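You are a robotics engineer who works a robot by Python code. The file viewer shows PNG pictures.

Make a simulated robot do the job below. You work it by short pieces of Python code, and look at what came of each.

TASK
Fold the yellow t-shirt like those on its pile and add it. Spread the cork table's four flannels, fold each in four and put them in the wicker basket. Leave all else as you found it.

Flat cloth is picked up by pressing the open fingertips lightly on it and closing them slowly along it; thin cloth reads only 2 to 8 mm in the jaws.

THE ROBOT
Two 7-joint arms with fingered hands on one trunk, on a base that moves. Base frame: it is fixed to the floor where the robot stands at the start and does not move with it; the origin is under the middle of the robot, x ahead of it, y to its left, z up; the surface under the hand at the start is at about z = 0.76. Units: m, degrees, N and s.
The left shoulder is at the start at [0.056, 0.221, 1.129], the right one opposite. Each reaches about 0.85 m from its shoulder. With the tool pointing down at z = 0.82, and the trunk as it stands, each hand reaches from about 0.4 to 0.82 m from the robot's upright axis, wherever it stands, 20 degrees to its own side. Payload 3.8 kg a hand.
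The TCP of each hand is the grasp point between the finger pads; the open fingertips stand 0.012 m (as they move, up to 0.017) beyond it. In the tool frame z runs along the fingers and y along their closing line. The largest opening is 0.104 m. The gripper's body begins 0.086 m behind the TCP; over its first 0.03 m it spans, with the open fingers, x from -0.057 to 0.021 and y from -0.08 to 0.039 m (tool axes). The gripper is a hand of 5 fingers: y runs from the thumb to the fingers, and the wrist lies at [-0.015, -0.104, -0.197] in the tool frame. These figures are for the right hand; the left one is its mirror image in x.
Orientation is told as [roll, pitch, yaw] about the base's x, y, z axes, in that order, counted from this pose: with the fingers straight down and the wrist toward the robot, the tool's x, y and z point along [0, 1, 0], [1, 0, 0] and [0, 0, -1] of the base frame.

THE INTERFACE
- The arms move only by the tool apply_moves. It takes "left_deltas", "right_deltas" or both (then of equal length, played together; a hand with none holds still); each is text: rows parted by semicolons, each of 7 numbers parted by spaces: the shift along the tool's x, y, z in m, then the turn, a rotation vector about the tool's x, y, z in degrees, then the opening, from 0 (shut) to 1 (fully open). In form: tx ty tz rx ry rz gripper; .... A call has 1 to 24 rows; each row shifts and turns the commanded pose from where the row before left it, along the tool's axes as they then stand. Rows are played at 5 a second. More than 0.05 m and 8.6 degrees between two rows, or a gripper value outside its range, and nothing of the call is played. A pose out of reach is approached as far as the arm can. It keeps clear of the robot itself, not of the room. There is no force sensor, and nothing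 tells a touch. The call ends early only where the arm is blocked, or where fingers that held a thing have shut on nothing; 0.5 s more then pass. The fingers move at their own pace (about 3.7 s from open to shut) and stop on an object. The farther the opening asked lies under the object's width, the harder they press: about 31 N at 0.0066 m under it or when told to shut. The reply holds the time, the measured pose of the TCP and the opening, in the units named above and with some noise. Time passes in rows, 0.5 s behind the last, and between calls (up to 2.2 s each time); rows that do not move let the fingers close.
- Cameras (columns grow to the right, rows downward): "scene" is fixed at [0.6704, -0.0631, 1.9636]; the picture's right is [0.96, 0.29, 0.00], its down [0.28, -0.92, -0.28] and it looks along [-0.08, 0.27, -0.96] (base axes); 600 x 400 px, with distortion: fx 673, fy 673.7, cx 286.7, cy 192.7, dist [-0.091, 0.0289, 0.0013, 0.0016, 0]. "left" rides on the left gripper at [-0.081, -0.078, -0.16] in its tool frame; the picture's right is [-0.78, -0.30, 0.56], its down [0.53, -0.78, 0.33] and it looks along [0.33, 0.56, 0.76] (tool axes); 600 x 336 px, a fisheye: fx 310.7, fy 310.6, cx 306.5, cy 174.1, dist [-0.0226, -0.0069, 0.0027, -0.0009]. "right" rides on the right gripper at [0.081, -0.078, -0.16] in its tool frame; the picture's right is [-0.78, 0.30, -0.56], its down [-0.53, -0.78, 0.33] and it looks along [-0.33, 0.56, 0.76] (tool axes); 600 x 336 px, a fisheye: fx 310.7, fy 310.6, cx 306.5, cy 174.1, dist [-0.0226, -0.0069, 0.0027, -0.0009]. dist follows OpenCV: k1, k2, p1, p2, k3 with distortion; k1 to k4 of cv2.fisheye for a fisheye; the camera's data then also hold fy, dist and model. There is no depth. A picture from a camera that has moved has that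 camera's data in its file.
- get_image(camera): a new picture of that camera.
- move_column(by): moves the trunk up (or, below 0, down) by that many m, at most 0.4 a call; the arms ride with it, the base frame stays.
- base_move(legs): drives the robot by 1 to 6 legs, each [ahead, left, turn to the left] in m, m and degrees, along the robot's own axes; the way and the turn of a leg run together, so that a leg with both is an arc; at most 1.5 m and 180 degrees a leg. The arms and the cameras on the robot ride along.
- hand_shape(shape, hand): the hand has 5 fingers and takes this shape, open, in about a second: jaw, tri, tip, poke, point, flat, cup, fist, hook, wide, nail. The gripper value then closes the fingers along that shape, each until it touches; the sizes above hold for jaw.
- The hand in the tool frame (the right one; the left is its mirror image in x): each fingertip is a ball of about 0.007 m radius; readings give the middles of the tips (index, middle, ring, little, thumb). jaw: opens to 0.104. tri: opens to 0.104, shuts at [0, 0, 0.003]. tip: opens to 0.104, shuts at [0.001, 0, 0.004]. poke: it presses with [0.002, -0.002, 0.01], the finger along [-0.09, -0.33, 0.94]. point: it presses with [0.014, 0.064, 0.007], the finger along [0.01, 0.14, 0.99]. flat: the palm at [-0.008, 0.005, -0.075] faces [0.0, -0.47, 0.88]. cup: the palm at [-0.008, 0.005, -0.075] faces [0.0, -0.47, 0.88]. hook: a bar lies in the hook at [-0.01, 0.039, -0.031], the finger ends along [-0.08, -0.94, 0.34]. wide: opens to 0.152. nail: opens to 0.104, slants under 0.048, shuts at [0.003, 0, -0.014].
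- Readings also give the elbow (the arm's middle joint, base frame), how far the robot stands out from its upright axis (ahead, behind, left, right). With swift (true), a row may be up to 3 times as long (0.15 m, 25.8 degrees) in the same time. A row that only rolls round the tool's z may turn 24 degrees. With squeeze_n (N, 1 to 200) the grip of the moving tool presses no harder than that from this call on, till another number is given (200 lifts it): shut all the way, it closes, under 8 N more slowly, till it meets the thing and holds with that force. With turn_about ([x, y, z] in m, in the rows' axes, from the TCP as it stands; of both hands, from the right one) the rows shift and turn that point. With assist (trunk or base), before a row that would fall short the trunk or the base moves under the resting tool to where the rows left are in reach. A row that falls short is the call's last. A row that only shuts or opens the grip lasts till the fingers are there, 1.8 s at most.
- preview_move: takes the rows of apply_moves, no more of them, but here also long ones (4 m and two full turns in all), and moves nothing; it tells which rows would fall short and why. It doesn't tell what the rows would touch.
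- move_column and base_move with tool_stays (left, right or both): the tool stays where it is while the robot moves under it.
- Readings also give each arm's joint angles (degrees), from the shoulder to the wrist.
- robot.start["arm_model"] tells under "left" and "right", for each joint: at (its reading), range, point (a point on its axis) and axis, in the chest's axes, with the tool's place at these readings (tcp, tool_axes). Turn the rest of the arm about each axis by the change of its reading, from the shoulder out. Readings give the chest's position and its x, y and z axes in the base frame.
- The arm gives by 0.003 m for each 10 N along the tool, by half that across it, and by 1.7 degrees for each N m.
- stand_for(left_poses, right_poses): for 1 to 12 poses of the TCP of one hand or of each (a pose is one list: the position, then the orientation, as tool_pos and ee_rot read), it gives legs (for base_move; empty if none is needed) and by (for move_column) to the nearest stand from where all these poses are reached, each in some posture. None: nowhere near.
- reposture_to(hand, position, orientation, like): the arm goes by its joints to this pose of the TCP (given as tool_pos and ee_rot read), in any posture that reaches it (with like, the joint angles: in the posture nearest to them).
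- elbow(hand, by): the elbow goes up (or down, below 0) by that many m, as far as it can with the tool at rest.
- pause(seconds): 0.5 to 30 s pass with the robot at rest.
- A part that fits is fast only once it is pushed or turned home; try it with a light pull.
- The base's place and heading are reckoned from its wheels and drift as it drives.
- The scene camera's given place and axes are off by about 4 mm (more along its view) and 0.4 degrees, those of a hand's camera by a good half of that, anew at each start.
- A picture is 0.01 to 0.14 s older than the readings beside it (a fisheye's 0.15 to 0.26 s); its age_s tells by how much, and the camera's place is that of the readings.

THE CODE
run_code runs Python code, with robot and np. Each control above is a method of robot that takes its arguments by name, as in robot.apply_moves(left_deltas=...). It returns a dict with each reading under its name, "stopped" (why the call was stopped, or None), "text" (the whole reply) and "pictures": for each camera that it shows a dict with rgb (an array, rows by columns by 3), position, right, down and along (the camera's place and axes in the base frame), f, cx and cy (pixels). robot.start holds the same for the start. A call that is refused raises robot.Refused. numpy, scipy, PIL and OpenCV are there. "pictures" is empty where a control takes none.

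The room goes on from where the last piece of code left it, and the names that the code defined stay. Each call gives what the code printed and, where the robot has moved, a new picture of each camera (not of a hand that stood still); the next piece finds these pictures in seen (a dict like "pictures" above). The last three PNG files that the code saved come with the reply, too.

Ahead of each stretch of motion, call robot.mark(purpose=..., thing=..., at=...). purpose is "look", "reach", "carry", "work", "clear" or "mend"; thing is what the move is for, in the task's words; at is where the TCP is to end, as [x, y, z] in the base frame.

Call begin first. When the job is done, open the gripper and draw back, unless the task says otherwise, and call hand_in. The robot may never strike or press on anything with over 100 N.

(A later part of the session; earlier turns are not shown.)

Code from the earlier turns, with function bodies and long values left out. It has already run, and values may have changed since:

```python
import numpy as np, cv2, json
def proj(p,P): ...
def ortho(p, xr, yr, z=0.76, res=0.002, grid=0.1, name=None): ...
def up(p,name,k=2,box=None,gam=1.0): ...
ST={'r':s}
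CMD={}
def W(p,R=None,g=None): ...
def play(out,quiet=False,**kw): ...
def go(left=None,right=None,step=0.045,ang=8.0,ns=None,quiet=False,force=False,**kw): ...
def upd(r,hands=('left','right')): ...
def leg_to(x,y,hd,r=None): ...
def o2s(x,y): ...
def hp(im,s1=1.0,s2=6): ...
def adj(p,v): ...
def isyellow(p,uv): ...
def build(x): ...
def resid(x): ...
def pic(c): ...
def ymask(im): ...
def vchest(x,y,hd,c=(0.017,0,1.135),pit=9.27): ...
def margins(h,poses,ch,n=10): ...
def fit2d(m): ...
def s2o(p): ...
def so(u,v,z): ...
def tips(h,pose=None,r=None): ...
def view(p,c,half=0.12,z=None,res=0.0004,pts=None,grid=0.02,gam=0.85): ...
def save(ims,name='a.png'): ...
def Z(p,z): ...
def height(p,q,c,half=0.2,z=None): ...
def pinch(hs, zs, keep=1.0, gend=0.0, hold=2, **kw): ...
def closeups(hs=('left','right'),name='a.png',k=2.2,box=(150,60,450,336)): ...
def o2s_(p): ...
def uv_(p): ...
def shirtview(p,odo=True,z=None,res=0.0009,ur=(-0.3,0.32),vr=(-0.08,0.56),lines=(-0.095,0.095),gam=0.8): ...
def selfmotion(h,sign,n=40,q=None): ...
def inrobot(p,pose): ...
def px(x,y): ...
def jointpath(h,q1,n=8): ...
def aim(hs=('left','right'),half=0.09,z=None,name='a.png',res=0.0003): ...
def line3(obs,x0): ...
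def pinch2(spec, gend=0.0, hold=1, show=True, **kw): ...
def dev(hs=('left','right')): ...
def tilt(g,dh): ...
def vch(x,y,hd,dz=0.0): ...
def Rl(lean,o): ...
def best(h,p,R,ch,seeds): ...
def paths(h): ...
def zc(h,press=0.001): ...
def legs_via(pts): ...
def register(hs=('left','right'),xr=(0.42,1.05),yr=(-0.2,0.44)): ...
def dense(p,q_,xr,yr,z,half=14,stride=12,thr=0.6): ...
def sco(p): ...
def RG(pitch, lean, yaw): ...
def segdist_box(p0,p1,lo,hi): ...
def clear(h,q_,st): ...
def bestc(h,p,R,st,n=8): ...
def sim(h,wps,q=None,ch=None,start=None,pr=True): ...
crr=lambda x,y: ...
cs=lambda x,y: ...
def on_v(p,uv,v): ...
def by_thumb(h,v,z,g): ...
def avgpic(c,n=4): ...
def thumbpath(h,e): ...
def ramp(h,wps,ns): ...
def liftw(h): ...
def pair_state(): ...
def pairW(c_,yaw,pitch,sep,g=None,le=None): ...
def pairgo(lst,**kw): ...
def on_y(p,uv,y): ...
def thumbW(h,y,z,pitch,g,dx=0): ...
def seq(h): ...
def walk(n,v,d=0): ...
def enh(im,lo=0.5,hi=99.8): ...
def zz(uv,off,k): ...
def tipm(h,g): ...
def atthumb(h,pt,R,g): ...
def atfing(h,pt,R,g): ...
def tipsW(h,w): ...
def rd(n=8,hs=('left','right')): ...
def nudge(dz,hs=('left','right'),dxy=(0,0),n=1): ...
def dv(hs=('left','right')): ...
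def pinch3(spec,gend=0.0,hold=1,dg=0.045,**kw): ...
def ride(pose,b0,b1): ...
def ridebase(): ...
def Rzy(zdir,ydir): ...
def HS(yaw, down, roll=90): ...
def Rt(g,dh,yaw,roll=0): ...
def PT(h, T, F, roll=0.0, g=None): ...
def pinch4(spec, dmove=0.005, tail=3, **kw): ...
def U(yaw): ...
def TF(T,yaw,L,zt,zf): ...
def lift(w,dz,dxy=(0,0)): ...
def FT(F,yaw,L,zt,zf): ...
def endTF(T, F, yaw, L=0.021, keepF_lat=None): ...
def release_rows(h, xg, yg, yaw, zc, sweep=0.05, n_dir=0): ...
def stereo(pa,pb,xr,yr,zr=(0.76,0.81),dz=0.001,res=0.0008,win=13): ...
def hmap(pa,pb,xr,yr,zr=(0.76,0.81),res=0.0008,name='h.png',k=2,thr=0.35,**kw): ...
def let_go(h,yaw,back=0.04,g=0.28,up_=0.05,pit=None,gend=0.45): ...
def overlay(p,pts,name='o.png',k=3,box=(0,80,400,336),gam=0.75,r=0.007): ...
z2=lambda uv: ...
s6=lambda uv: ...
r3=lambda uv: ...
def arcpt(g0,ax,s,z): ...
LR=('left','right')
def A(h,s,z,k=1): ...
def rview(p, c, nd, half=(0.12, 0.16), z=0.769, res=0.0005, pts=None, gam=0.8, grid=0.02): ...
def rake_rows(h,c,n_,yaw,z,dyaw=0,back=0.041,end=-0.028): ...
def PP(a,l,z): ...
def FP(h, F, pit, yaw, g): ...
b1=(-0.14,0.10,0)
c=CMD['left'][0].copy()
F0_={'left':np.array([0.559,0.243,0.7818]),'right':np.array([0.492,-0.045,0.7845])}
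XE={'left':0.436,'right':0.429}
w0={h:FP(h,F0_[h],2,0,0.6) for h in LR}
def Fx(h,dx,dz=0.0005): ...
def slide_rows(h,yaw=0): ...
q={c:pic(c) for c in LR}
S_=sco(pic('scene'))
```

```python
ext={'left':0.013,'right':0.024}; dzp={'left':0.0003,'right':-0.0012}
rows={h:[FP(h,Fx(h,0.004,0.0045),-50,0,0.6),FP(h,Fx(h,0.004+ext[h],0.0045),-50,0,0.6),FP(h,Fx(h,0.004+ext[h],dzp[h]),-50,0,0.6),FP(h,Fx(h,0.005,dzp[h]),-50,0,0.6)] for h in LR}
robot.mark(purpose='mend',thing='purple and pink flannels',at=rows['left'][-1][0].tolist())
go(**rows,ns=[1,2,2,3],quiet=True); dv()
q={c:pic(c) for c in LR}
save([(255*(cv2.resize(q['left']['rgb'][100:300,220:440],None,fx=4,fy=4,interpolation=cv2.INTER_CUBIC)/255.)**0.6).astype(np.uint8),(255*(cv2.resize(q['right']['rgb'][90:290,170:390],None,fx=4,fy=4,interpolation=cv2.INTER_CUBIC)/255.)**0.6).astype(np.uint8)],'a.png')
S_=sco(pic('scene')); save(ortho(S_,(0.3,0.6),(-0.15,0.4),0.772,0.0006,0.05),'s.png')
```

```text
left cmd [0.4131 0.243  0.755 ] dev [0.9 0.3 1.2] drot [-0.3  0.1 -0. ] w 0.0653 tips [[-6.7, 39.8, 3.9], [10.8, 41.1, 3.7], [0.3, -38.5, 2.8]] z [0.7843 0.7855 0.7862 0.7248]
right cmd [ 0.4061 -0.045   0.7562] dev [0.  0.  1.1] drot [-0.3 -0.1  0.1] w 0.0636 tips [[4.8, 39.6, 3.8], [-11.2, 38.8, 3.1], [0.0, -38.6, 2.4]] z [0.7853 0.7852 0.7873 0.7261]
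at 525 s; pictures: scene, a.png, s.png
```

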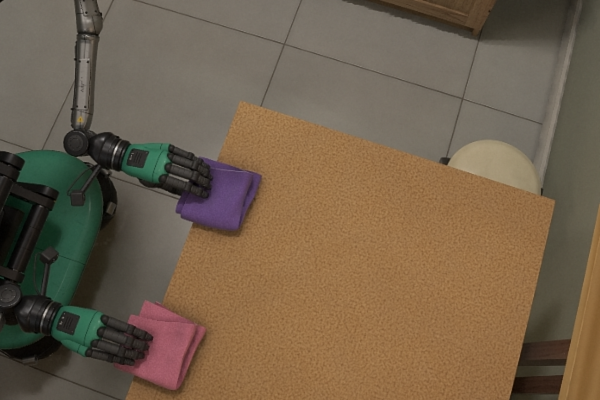

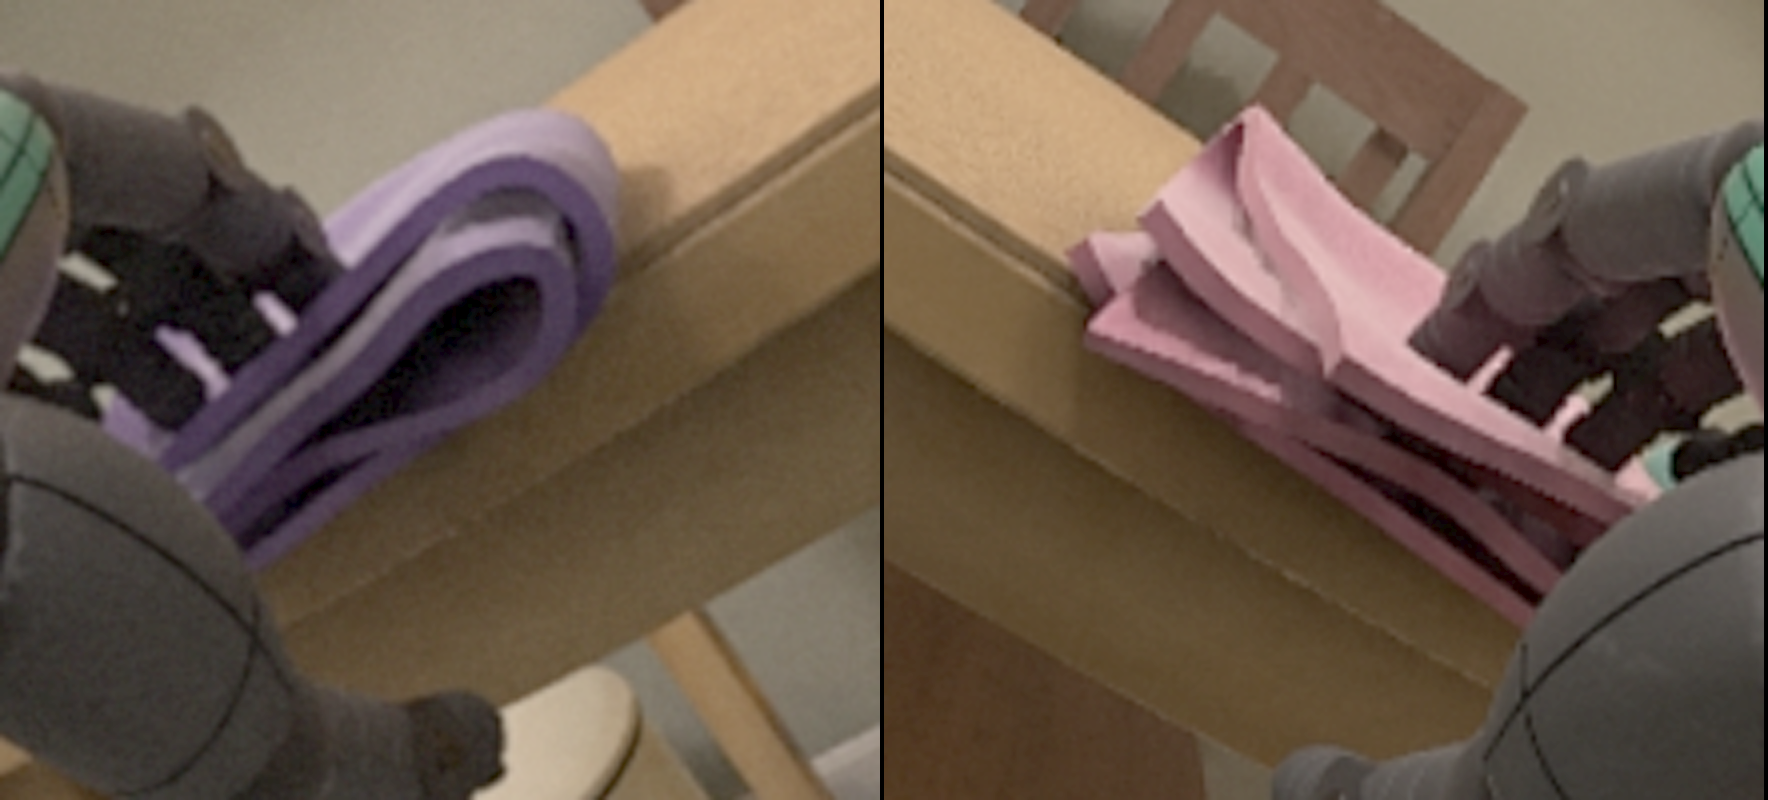

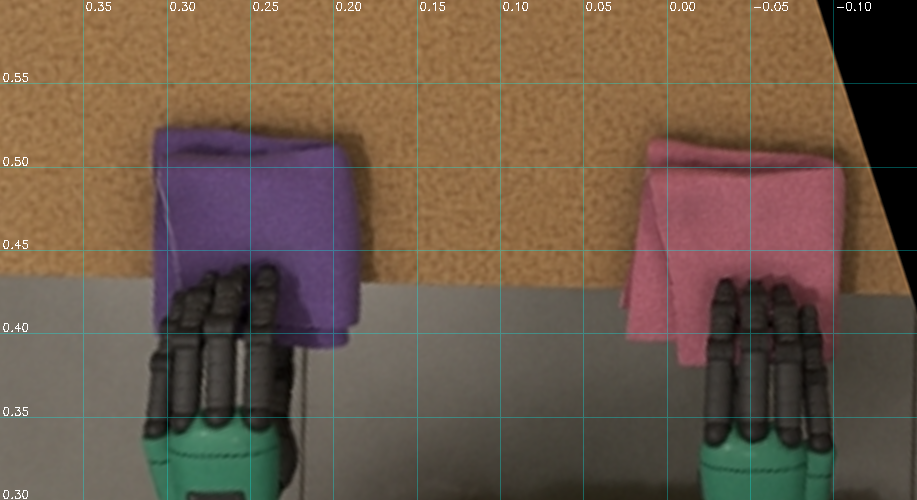

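```python
def line_img(p,xs,z,y0,y1,box,k=4):
    im=(255*(cv2.resize(p['rgb'][box[1]:box[3],box[0]:box[2]],None,fx=k,fy=k,interpolation=cv2.INTER_CUBIC)/255.)**0.6).astype(np.uint8)
    for x,col in xs:
        P=np.stack([np.full(30,x),np.linspace(y0,y1,30),np.full(30,z)],1); uv=(proj(p,P)-box[:2]+0.5)*k
        for u in uv: cv2.circle(im,(int(u[0]),int(u[1])),1,col,-1)
    return im
cols=[(0,255,0),(255,255,0),(255,0,0),(0,255,255)]
save([line_img(q['left'],[(0.436-d,c_) for d,c_ in zip((0,0.015,0.03),cols)],0.7655,0.1,0.3,(220,100,440,300)),line_img(q['right'],[(0.429-d,c_) for d,c_ in zip((0,0.015,0.03),cols)],0.7655,0.08,-0.1,(170,90,390,290))],'a.png')
```

```text
at 525 s; pictures: a.png
```

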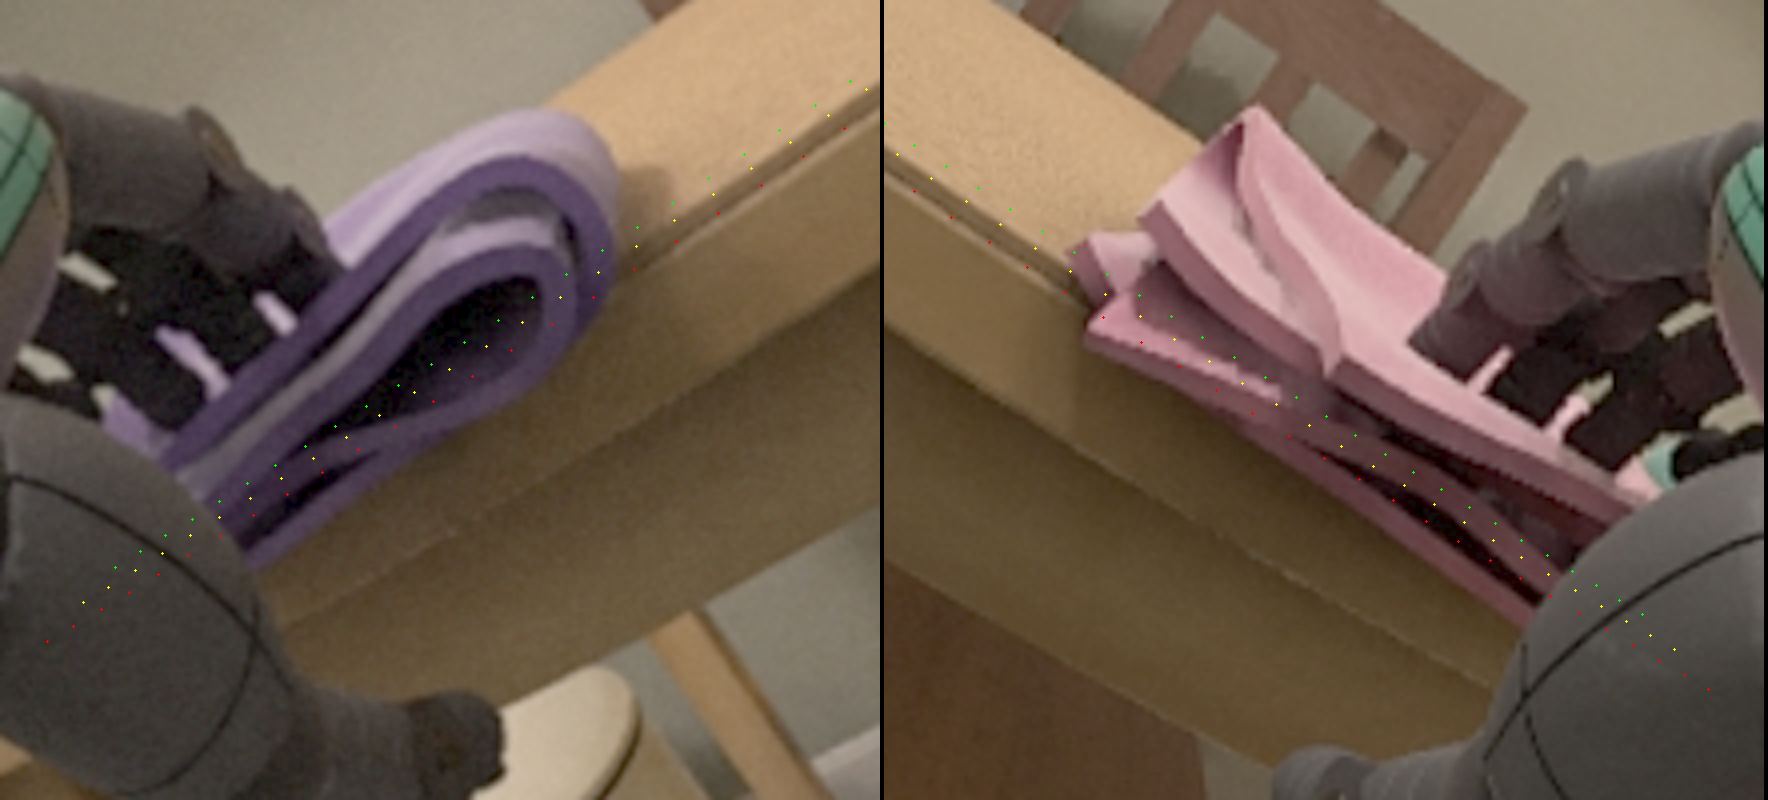

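```python
def close_rows(h,yaw=0,dz0=0.0015):
    n=9; out=[]
    for i in range(1,n+1):
        t=i/n; out.append(FP(h,Fx(h,0.005-0.002*t,dz0+0.001*t),-50-2*min(1,t*2),yaw,0.6+(0.1-0.6)*t))
    l_=out[-1]; return out+[[l_[0],l_[1],g_] for g_ in(0.05,0,0,0)]
robot.mark(purpose='carry',thing='purple and pink flannels',at=[0.11,-0.71,0.765])
play({h:close_rows(h) for h in LR},quiet=True,squeeze_n=10); dv()
def both_close():
    q={c:pic(c) for c in LR}
    save([(255*(cv2.resize(q['left']['rgb'][100:336,200:470],None,fx=3.3,fy=3.3,interpolation=cv2.INTER_CUBIC)/255.)**0.6).astype(np.uint8),(255*(cv2.resize(q['right']['rgb'][100:336,140:410],None,fx=3.3,fy=3.3,interpolation=cv2.INTER_CUBIC)/255.)**0.6).astype(np.uint8)],'a.png'); return q
q=both_close()
```

```text
left cmd [0.428  0.243  0.7768] dev [0.1 0.4 1. ] drot [0.1 0.1 0.1] w 0.0116 tips [[-6.2, 14.0, 4.9], [11.2, 14.3, 4.7], [-0.1, -10.2, 2.9]] z [0.7858 0.7862 0.7846 0.768 ]
right cmd [ 0.421  -0.045   0.7795] dev [-0.5 -0.2  0.4] drot [-0.  -0.1  0.1] w 0.0112 tips [[6.5, 12.4, 4.2], [-10.8, 13.4, 4.4], [-0.6, -10.6, 2.0]] z [0.7871 0.7877 0.7861 0.7703]
at 528 s; pictures: scene, right, left, a.png
```

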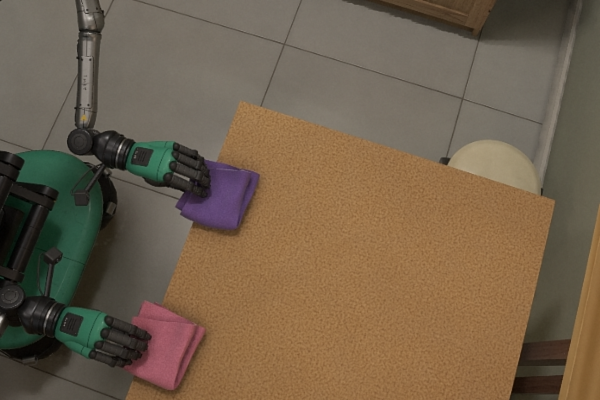

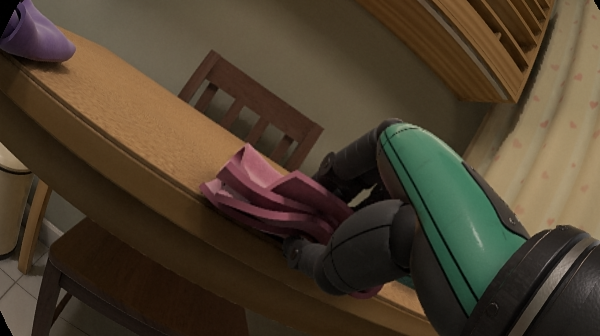

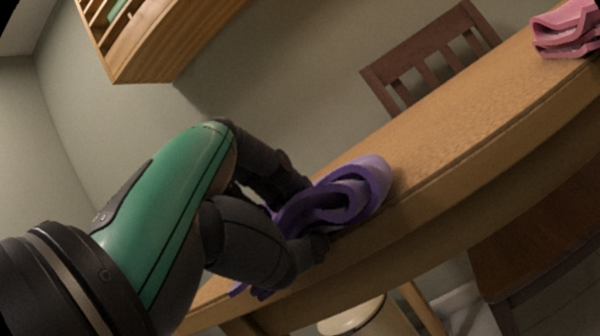

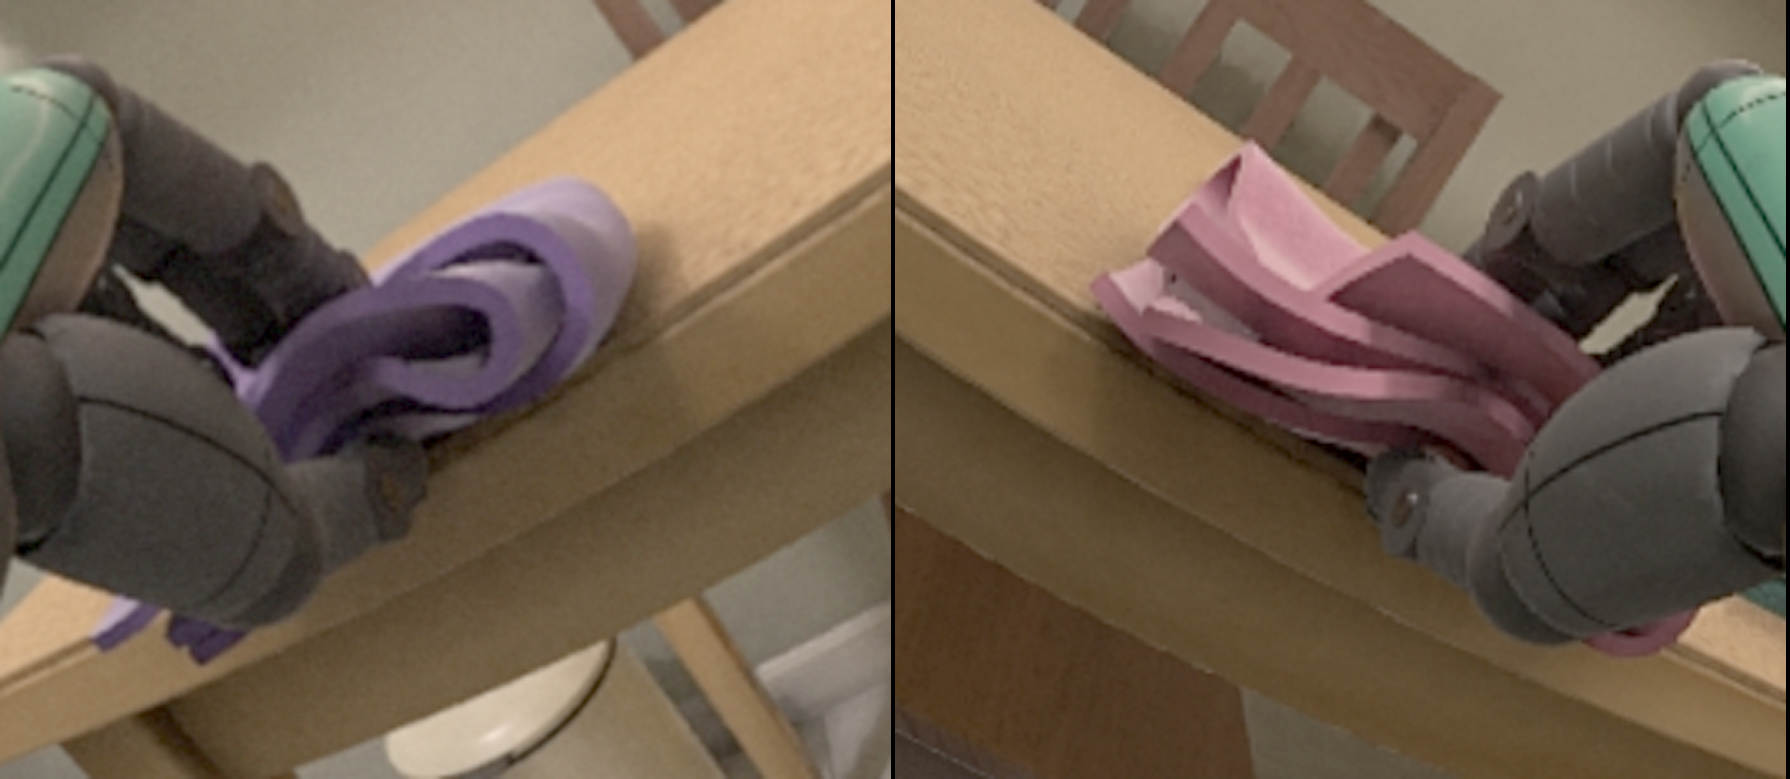

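```python
C0={h:CMD[h][0].copy() for h in LR}
go(**{h:[W(C0[h]+[0.0,0,0.018],(0,-50,0)),W(C0[h]+[0.008,0,0.05],(0,-44,0)),W(C0[h]+[0.025,0,0.085],(0,-37,0)),W(C0[h]+[0.03,0,0.125],(0,-30,0))] for h in LR},ns=[2,2,2,2],quiet=True); dv()
q=both_close(); up(q['left'],'l.png',k=2,gam=0.7); up(q['right'],'r.png',k=2,gam=0.7)
```

```text
left cmd [0.458  0.243  0.9018] dev [-0.1  0.  -0.2] drot [ 0.2 -0.2 -0.1] w 0.0099 tips [[-6.6, 11.6, 4.1], [11.8, 12.2, 3.6], [-1.1, -11.4, 1.5]] z [0.9038 0.9045 0.9032 0.8946]
right cmd [ 0.451  -0.045   0.9045] dev [-0.7  0.1 -0.5] drot [-0.2  0.1 -0.1] w 0.0109 tips [[5.8, 10.8, 4.4], [-10.8, 13.4, 4.4], [-0.6, -10.6, 2.0]] z [0.9056 0.9069 0.9068 0.8969]
at 530 s; pictures: scene, right, left, a.png, l.png, r.png
```

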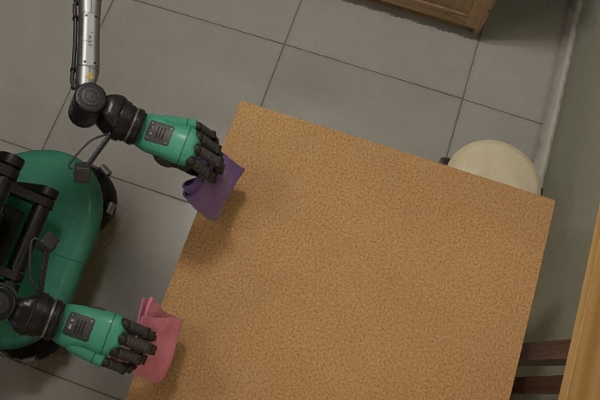

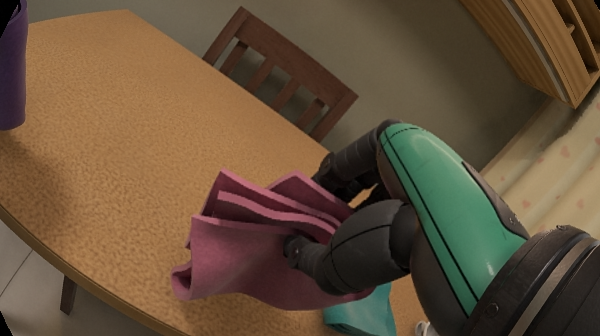

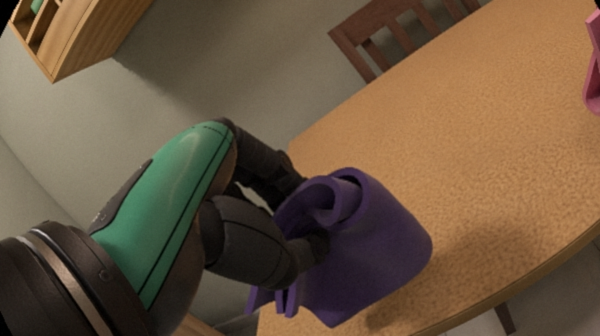

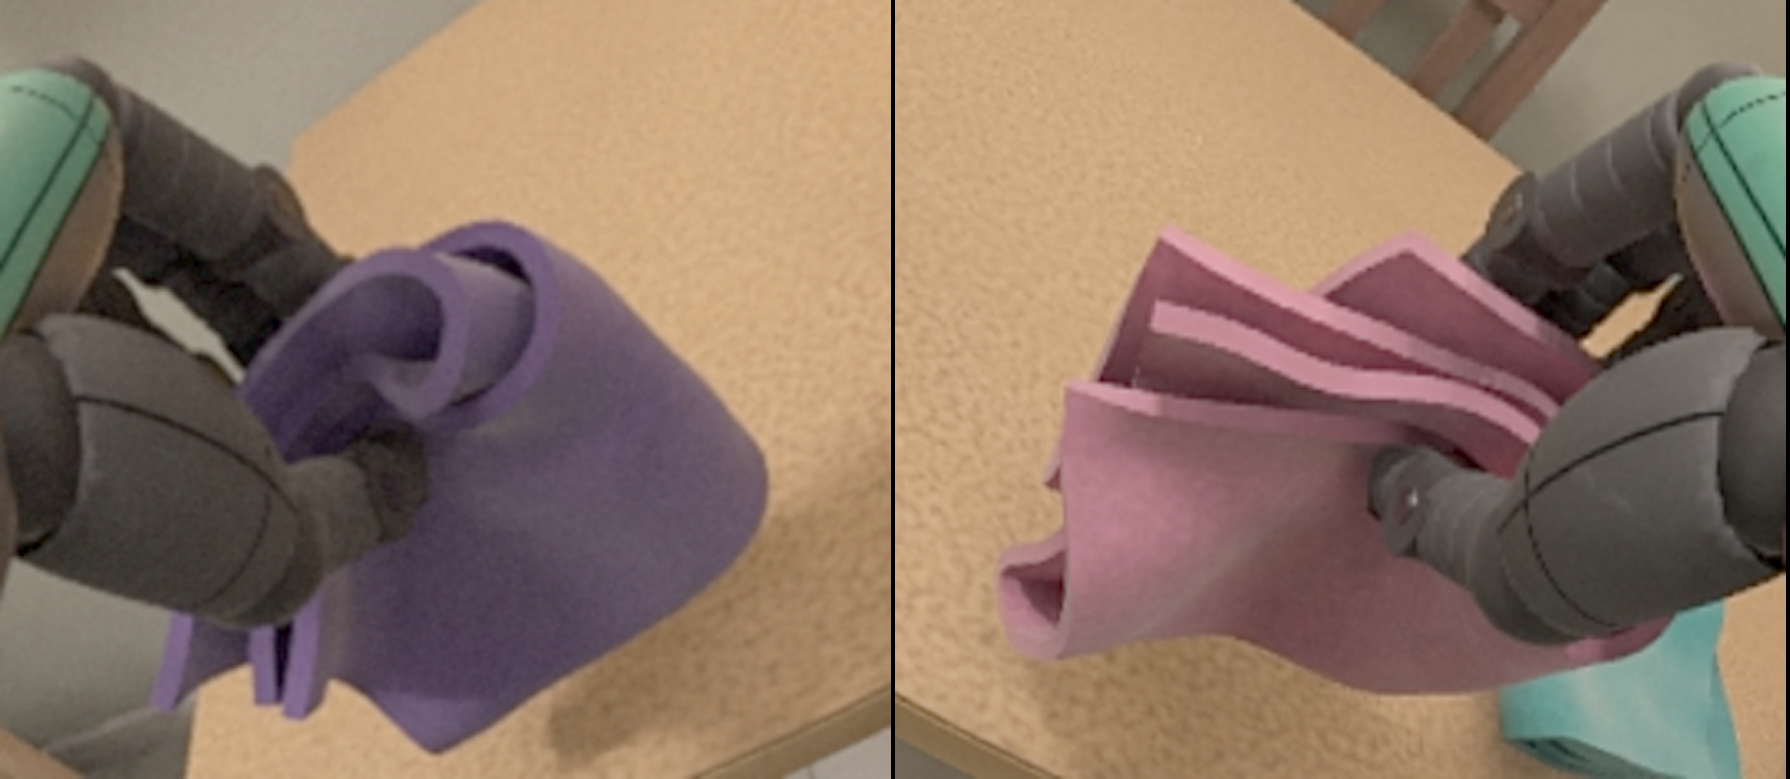

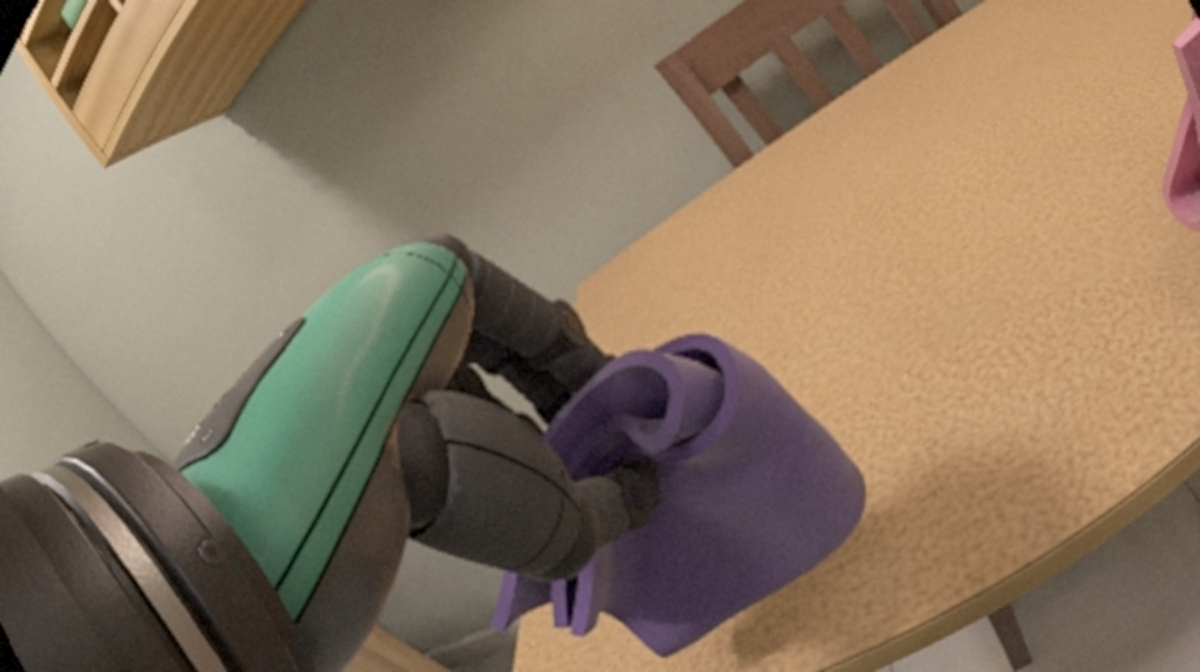

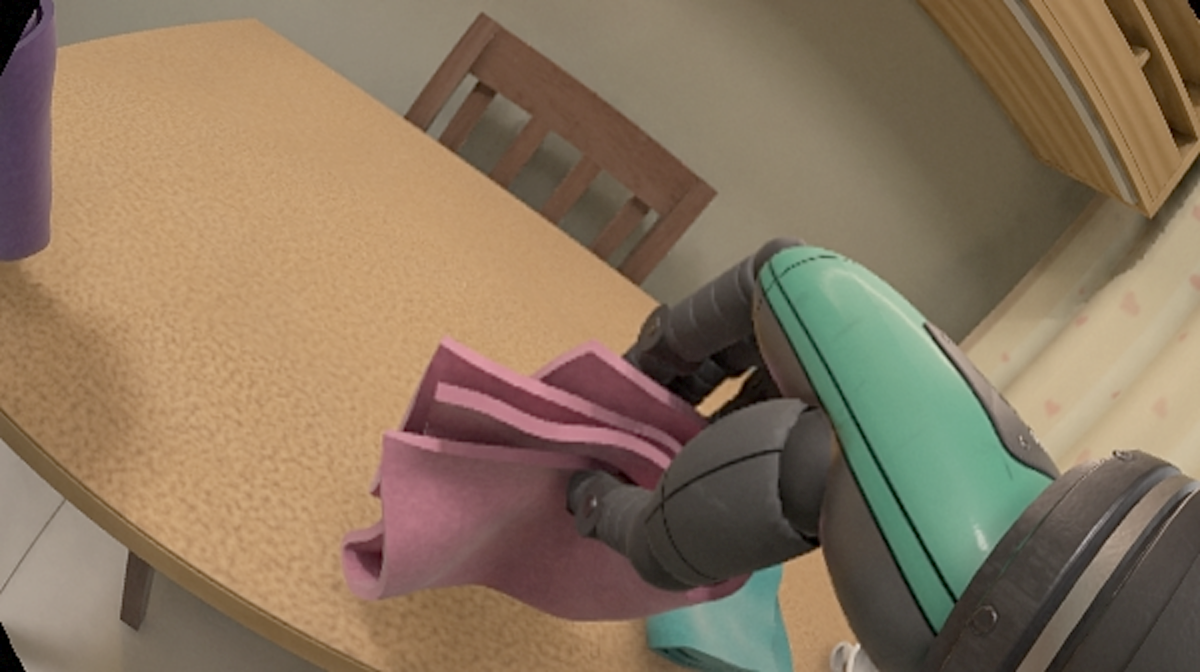

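```python
go(left=[W((0.425,0.243,0.96),(0,-24,0))],right=[W((0.425,-0.045,0.96),(0,-24,0))],quiet=True); dv()
b2=(0.13,-0.09,-90); leg=leg_to(*b2); print(leg); b0=ridebase()
def arc_pose(b0,leg,t):
    th=np.radians(leg[2])*t; d=np.array(leg[:2])*t
    if abs(th)>1e-6: a,b=np.sin(th)/th,(1-np.cos(th))/th; d=np.array([[a,-b],[b,a]])@d
    H=np.radians(b0[2]); d=np.array([[np.cos(H),-np.sin(H)],[np.sin(H),np.cos(H)]])@d
    return (b0[0]+d[0],b0[1]+d[1],b0[2]+leg[2]*t)
for t in np.linspace(0,1,7):
    bb=arc_pose(b0,leg,t); print(np.round(bb,2),[ride(CMD[h],b0,bb)[0].round(2).tolist() for h in LR],[ride([np.array(ST['r'][h+'_elbow']),np.eye(3),0],b0,bb)[0].round(2).tolist() for h in LR])
```

```text
left cmd [0.425 0.243 0.96 ] dev [-1.   0.2 -0.3] drot [0.2 0.1 0. ] w 0.0095 tips [[-6.7, 10.6, 4.1], [11.8, 12.2, 3.6], [-1.1, -11.4, 1.5]] z [0.9602 0.9613 0.9618 0.9537]
right cmd [ 0.425 -0.045  0.96 ] dev [-1.1  0.1  0. ] drot [-0.1  0.   0. ] w 0.0109 tips [[5.8, 10.8, 4.4], [-10.8, 13.4, 4.4], [-0.6, -10.6, 2.0]] z [0.9604 0.9615 0.9621 0.9538]
[0.3596220921725567, 0.06811070003464609, -90.1]
[-0.14  0.1   0.1 ] [[0.43, 0.24, 0.96], [0.43, -0.04, 0.96]] [[0.12, 0.56, 1.05], [0.12, -0.36, 1.07]]
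[ -0.08   0.1  -14.92] [[0.5, 0.09, 0.96], [0.43, -0.18, 0.96]] [[0.29, 0.48, 1.05], [0.05, -0.41, 1.07]]
[-2.000e-02  9.000e-02 -2.993e+01] [[0.54, -0.07, 0.96], [0.4, -0.32, 0.96]] [[0.43, 0.36, 1.05], [-0.03, -0.44, 1.07]]
[ 3.000e-02  6.000e-02 -4.495e+01] [[0.54, -0.24, 0.96], [0.33, -0.44, 0.96]] [[0.54, 0.2, 1.05], [-0.11, -0.45, 1.07]]
[ 8.000e-02  2.000e-02 -5.997e+01] [[0.49, -0.4, 0.96], [0.24, -0.54, 0.96]] [[0.61, 0.02, 1.05], [-0.19, -0.43, 1.07]]
[ 1.100e-01 -3.000e-02 -7.498e+01] [[0.4, -0.54, 0.96], [0.12, -0.62, 0.96]] [[0.62, -0.17, 1.05], [-0.26, -0.4, 1.07]]
[  0.13  -0.09 -90.  ] [[0.28, -0.66, 0.96], [-0.01, -0.66, 0.96]] [[0.59, -0.35, 1.05], [-0.33, -0.35, 1.07]]
at 533 s; pictures: scene, right, left
```

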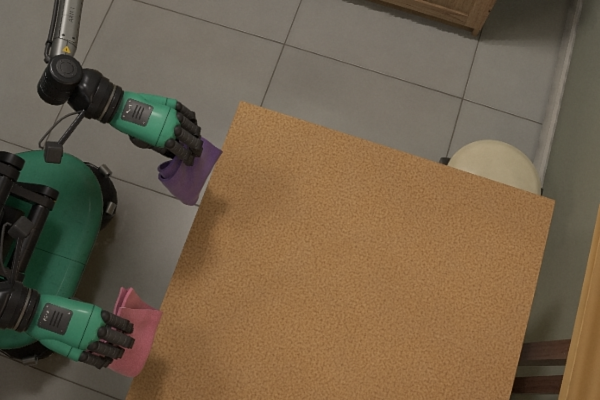

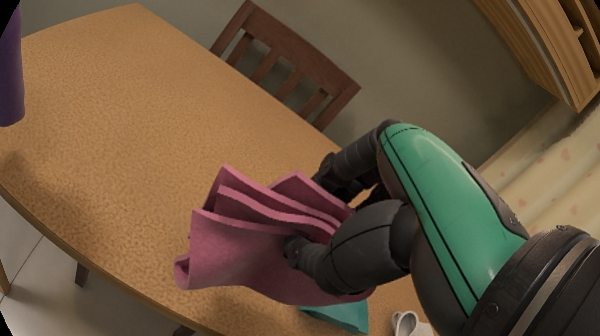

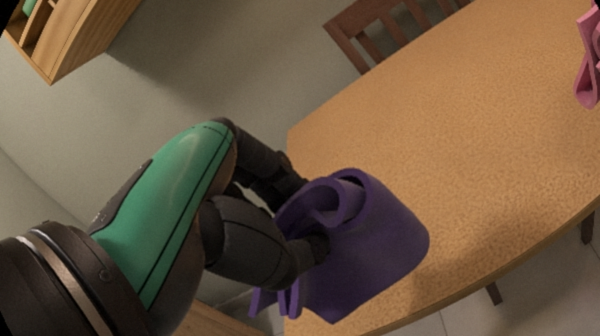

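```python
upd(robot.base_move(legs=[leg])); dv()
q={c:pic(c) for c in LR}
up(q['left'],'l.png',k=2,gam=0.7); up(q['right'],'r.png',k=2,gam=0.7)
save([ortho(q[c],(-0.2,0.45),(-0.95,-0.45),0.828,0.001,0.05) for c in LR],'a.png')
```

```text
t 538.1 stopped: None | base [0.1249, -0.086, -88.5] trunk [-0.132, 0.325]
  left [0.2876, -0.6475, 0.9592] [0.1, -23.8, -88.4] w 0.0092 q [108.4, 59.8, -81.5, 130.7, 40.1, -77.8, 74.3]
  right [-0.0003, -0.6551, 0.9596] [0.0, -24.1, -88.4] w 0.0109 q [113.9, 59.8, -87.3, 130.9, 40.8, -76.2, 76.7]
left cmd [ 0.2876 -0.6475  0.9592] dev [0. 0. 0.] drot [0. 0. 0.] w 0.0092 tips [[-6.2, 11.7, 4.5], [11.0, 9.5, 2.5], [-3.7, -10.2, 1.6]] z [0.9598 0.9608 0.9605 0.9536]
right cmd [-3.000e-04 -6.551e-01  9.596e-01] dev [0. 0. 0.] drot [0. 0. 0.] w 0.0109 tips [[6.5, 9.8, 3.2], [-10.8, 13.4, 4.4], [-2.1, -10.7, 2.4]] z [0.9607 0.9611 0.9621 0.953 ]
at 538 s; pictures: scene, right, left, l.png, r.png, a.png
```

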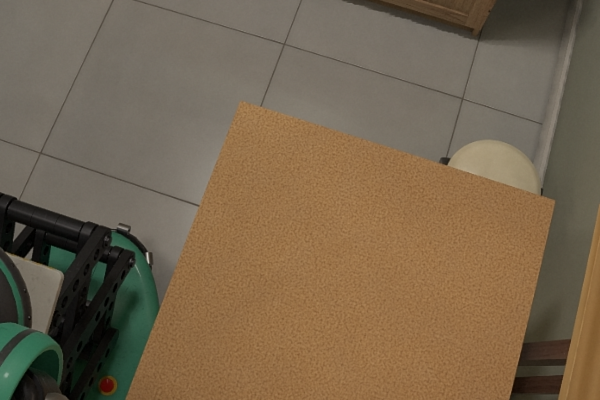

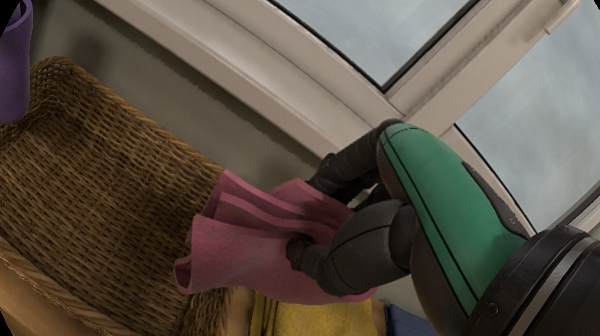

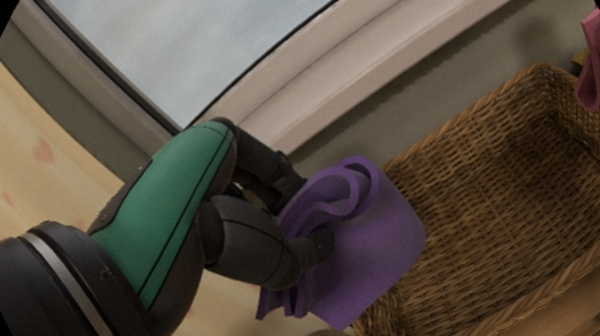

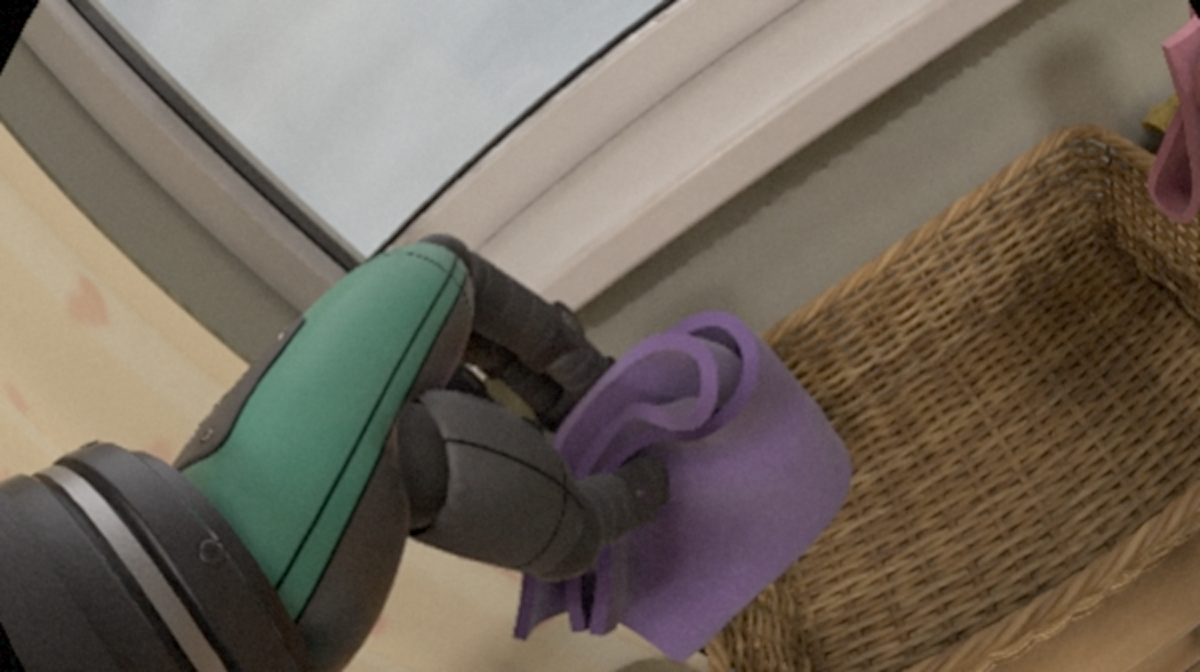

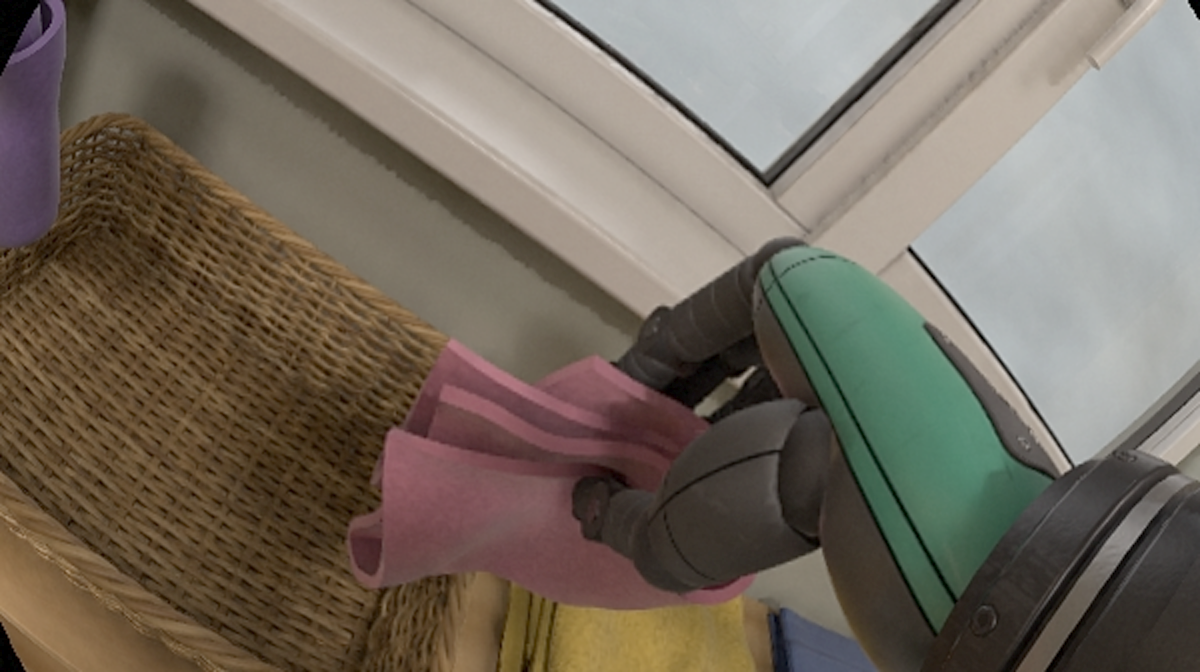

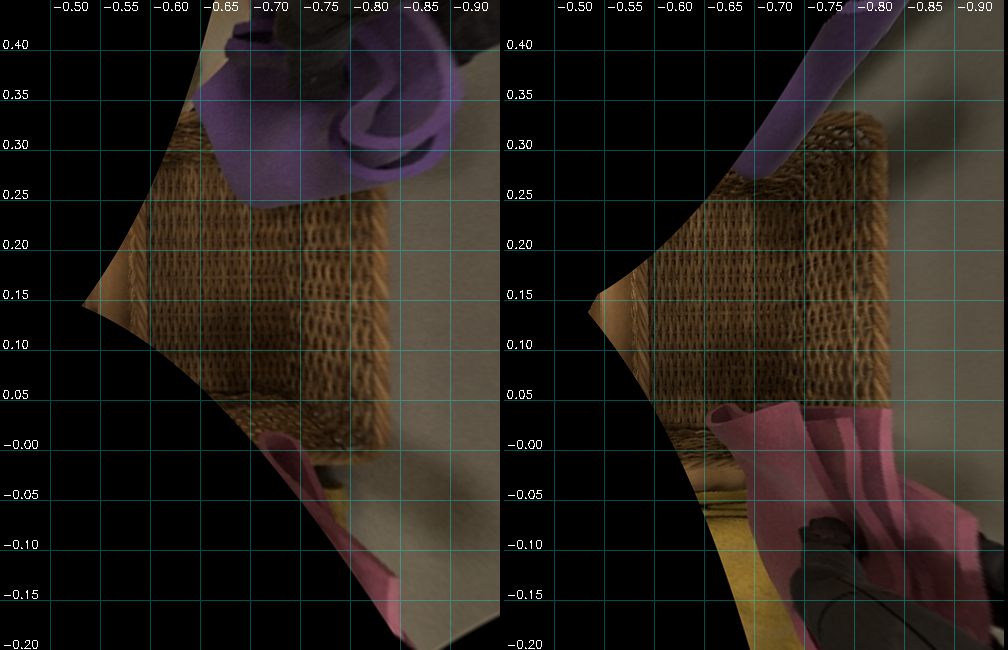

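```python
qa={c:avgpic(c,4) for c in LR}
from scipy.ndimage import gaussian_filter
def ncc_z(xr,yr,zs):
    out=[]
    for z in zs:
        a,b=[ortho(qa[c],xr,yr,z,0.001,0).astype(float).mean(2) for c in LR]; a=a-gaussian_filter(a,6); b=b-gaussian_filter(b,6)
        r=cv2.matchTemplate(a.astype(np.float32),b[4:-4,1:-1].astype(np.float32),cv2.TM_CCOEFF_NORMED)
        r=cv2.matchTemplate(a.astype(np.float32),b[0:,4:-4].astype(np.float32),cv2.TM_CCOEFF_NORMED); out.append(r.max())
    return np.array(out)
zs=np.arange(0.715,0.775,0.002); s_=ncc_z((0.08,0.22),(-0.78,-0.66),zs); print(list(zip(zs.round(3),s_.round(2))))
save([(255*(ortho(qa[c],(-0.1,0.42),(-0.88,-0.52),0.74,0.0008,0.05)/255.)**0.7).astype(np.uint8) for c in LR],'a.png')
```

```text
[(np.float64(0.715), np.float32(0.52)), (np.float64(0.717), np.float32(0.57)), (np.float64(0.719), np.float32(0.61)), (np.float64(0.721), np.float32(0.66)), (np.float64(0.723), np.float32(0.72)), (np.float64(0.725), np.float32(0.78)), (np.float64(0.727), np.float32(0.82)), (np.float64(0.729), np.float32(0.84)), (np.float64(0.731), np.float32(0.83)), (np.float64(0.733), np.float32(0.78)), (np.float64(0.735), np.float32(0.72)), (np.float64(0.737), np.float32(0.64)), (np.float64(0.739), np.float32(0.57)), (np.float64(0.741), np.float32(0.5)), (np.float64(0.743), np.float32(0.45)), (np.float64(0.745), np.float32(0.41)), (np.float64(0.747), np.float32(0.37)), (np.float64(0.749), np.float32(0.35)), (np.float64(0.751), np.float32(0.33)), (np.float64(0.753), np.float32(0.31)), (np.float64(0.755), np.float32(0.29)), (np.float64(0.757), np.float32(0.28)), (np.float64(0.759), np.float32(0.25)), (np.float64(0.761), np.float32(0.22)), (np.float64(0.763), np.float32(0.18)), (np.float64(0.765), np.float32(0.15)), (np.float64(0.767), np.float32(0.16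)), (np.float64(0.769), np.float32(0.16)), (np.float64(0.771), np.float32(0.16)), (np.float64(0.773), np.float32(0.17)), (np.float64(0.775), np.float32(0.19))]
at 539 s; pictures: a.png
```

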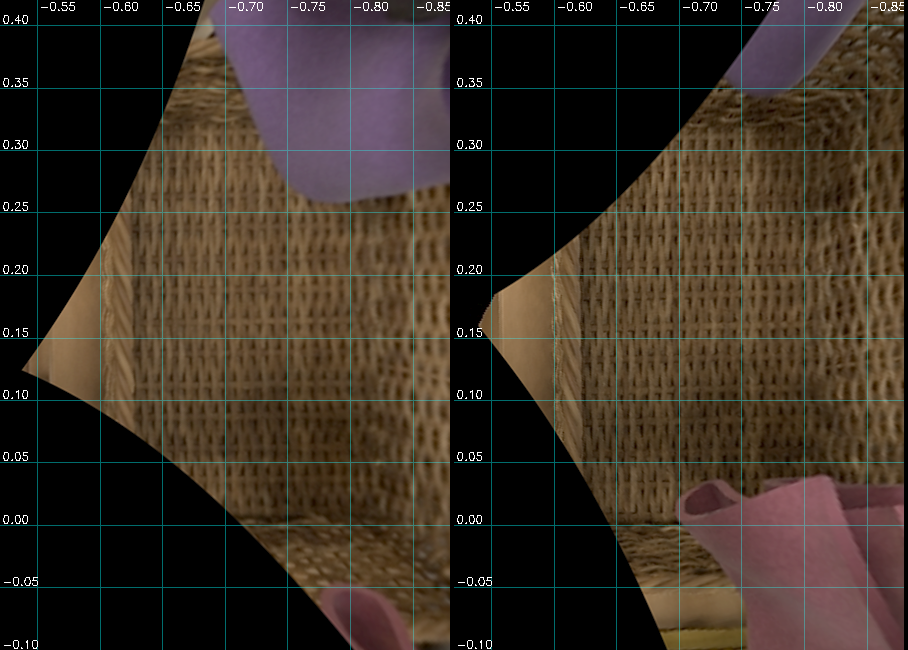

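```python
YB=-0.712
wl=[W((0.17,-0.695,0.96),(0,-24,-140)),W((0.052,YB,0.945),(0,-24,-179.5)),W((0.048,YB,0.86),(0,-24,-179.5))]
wr=[W((-0.10,-0.64,0.97),(0,-22,-78)),W((-0.15,-0.635,0.97),(0,-20,-70)),None]
sim('left',wl+[W((0.105,YB,0.762),(0,-20,-179.5))]); sim('right',wr[:2])
robot.mark(purpose='carry',thing='purple flannel',at=[0.105,YB,0.762])
go(left=wl,right=wr,ns=[7,6,4],quiet=True); dv()
q={c:pic(c) for c in LR}
up(q['left'],'l.png',k=2,gam=0.6); up(q['right'],'r.png',k=2,gam=0.6)
```

```text
left [ 0.17  -0.695  0.96 ] [107  49 -82 104  88 -37   6] err 0.000 marg 15 elbow [ 0.56 -0.38  1.05] ymax -0.33
   left [ 0.052 -0.712  0.945] [100  15 -70  58 124 -64 -58] err 0.000 marg 37 elbow [ 0.41 -0.46  1.02] ymax -0.39
   left [ 0.048 -0.712  0.86 ] [ 92  15 -72  57 123 -60 -64] err 0.000 marg 37 elbow [ 0.4  -0.45  0.98] ymax -0.45
   left [ 0.105 -0.712  0.762] [ 85  19 -74  55 122 -60 -74] err 0.000 marg 39 elbow [ 0.42 -0.44  0.95] ymax -0.44
   right [-0.1  -0.64  0.97] [115  84 -85 131  60 -55  48] err 0.000 marg 11 elbow [-0.38 -0.25  1.05] ymax -0.25
   right [-0.15  -0.635  0.97 ] [115  92 -85 125  80 -48  21] err 0.000 marg 15 elbow [-0.38 -0.21  1.05] ymax -0.21
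left cmd [ 0.048 -0.712  0.86 ] dev [ 0.1  0.4 -0.3] drot [-0.1  0.1 -0.2] w 0.0092 tips [[-5.0, 11.8, 3.6], [11.0, 9.5, 2.5], [-5.5, -10.0, 2.6]] z [0.8612 0.8613 0.8609 0.8532]
right cmd [-0.15  -0.635  0.97 ] dev [ 0.3 -0.1  0.7] drot [-0.4 -0.1  0.1] w 0.0109 tips [[6.5, 9.8, 3.2], [-10.8, 13.4, 4.4], [-1.5, -11.2, 1.9]] z [0.9711 0.9713 0.9728 0.965 ]
at 543 s; pictures: scene, right, left, l.png, r.png
```

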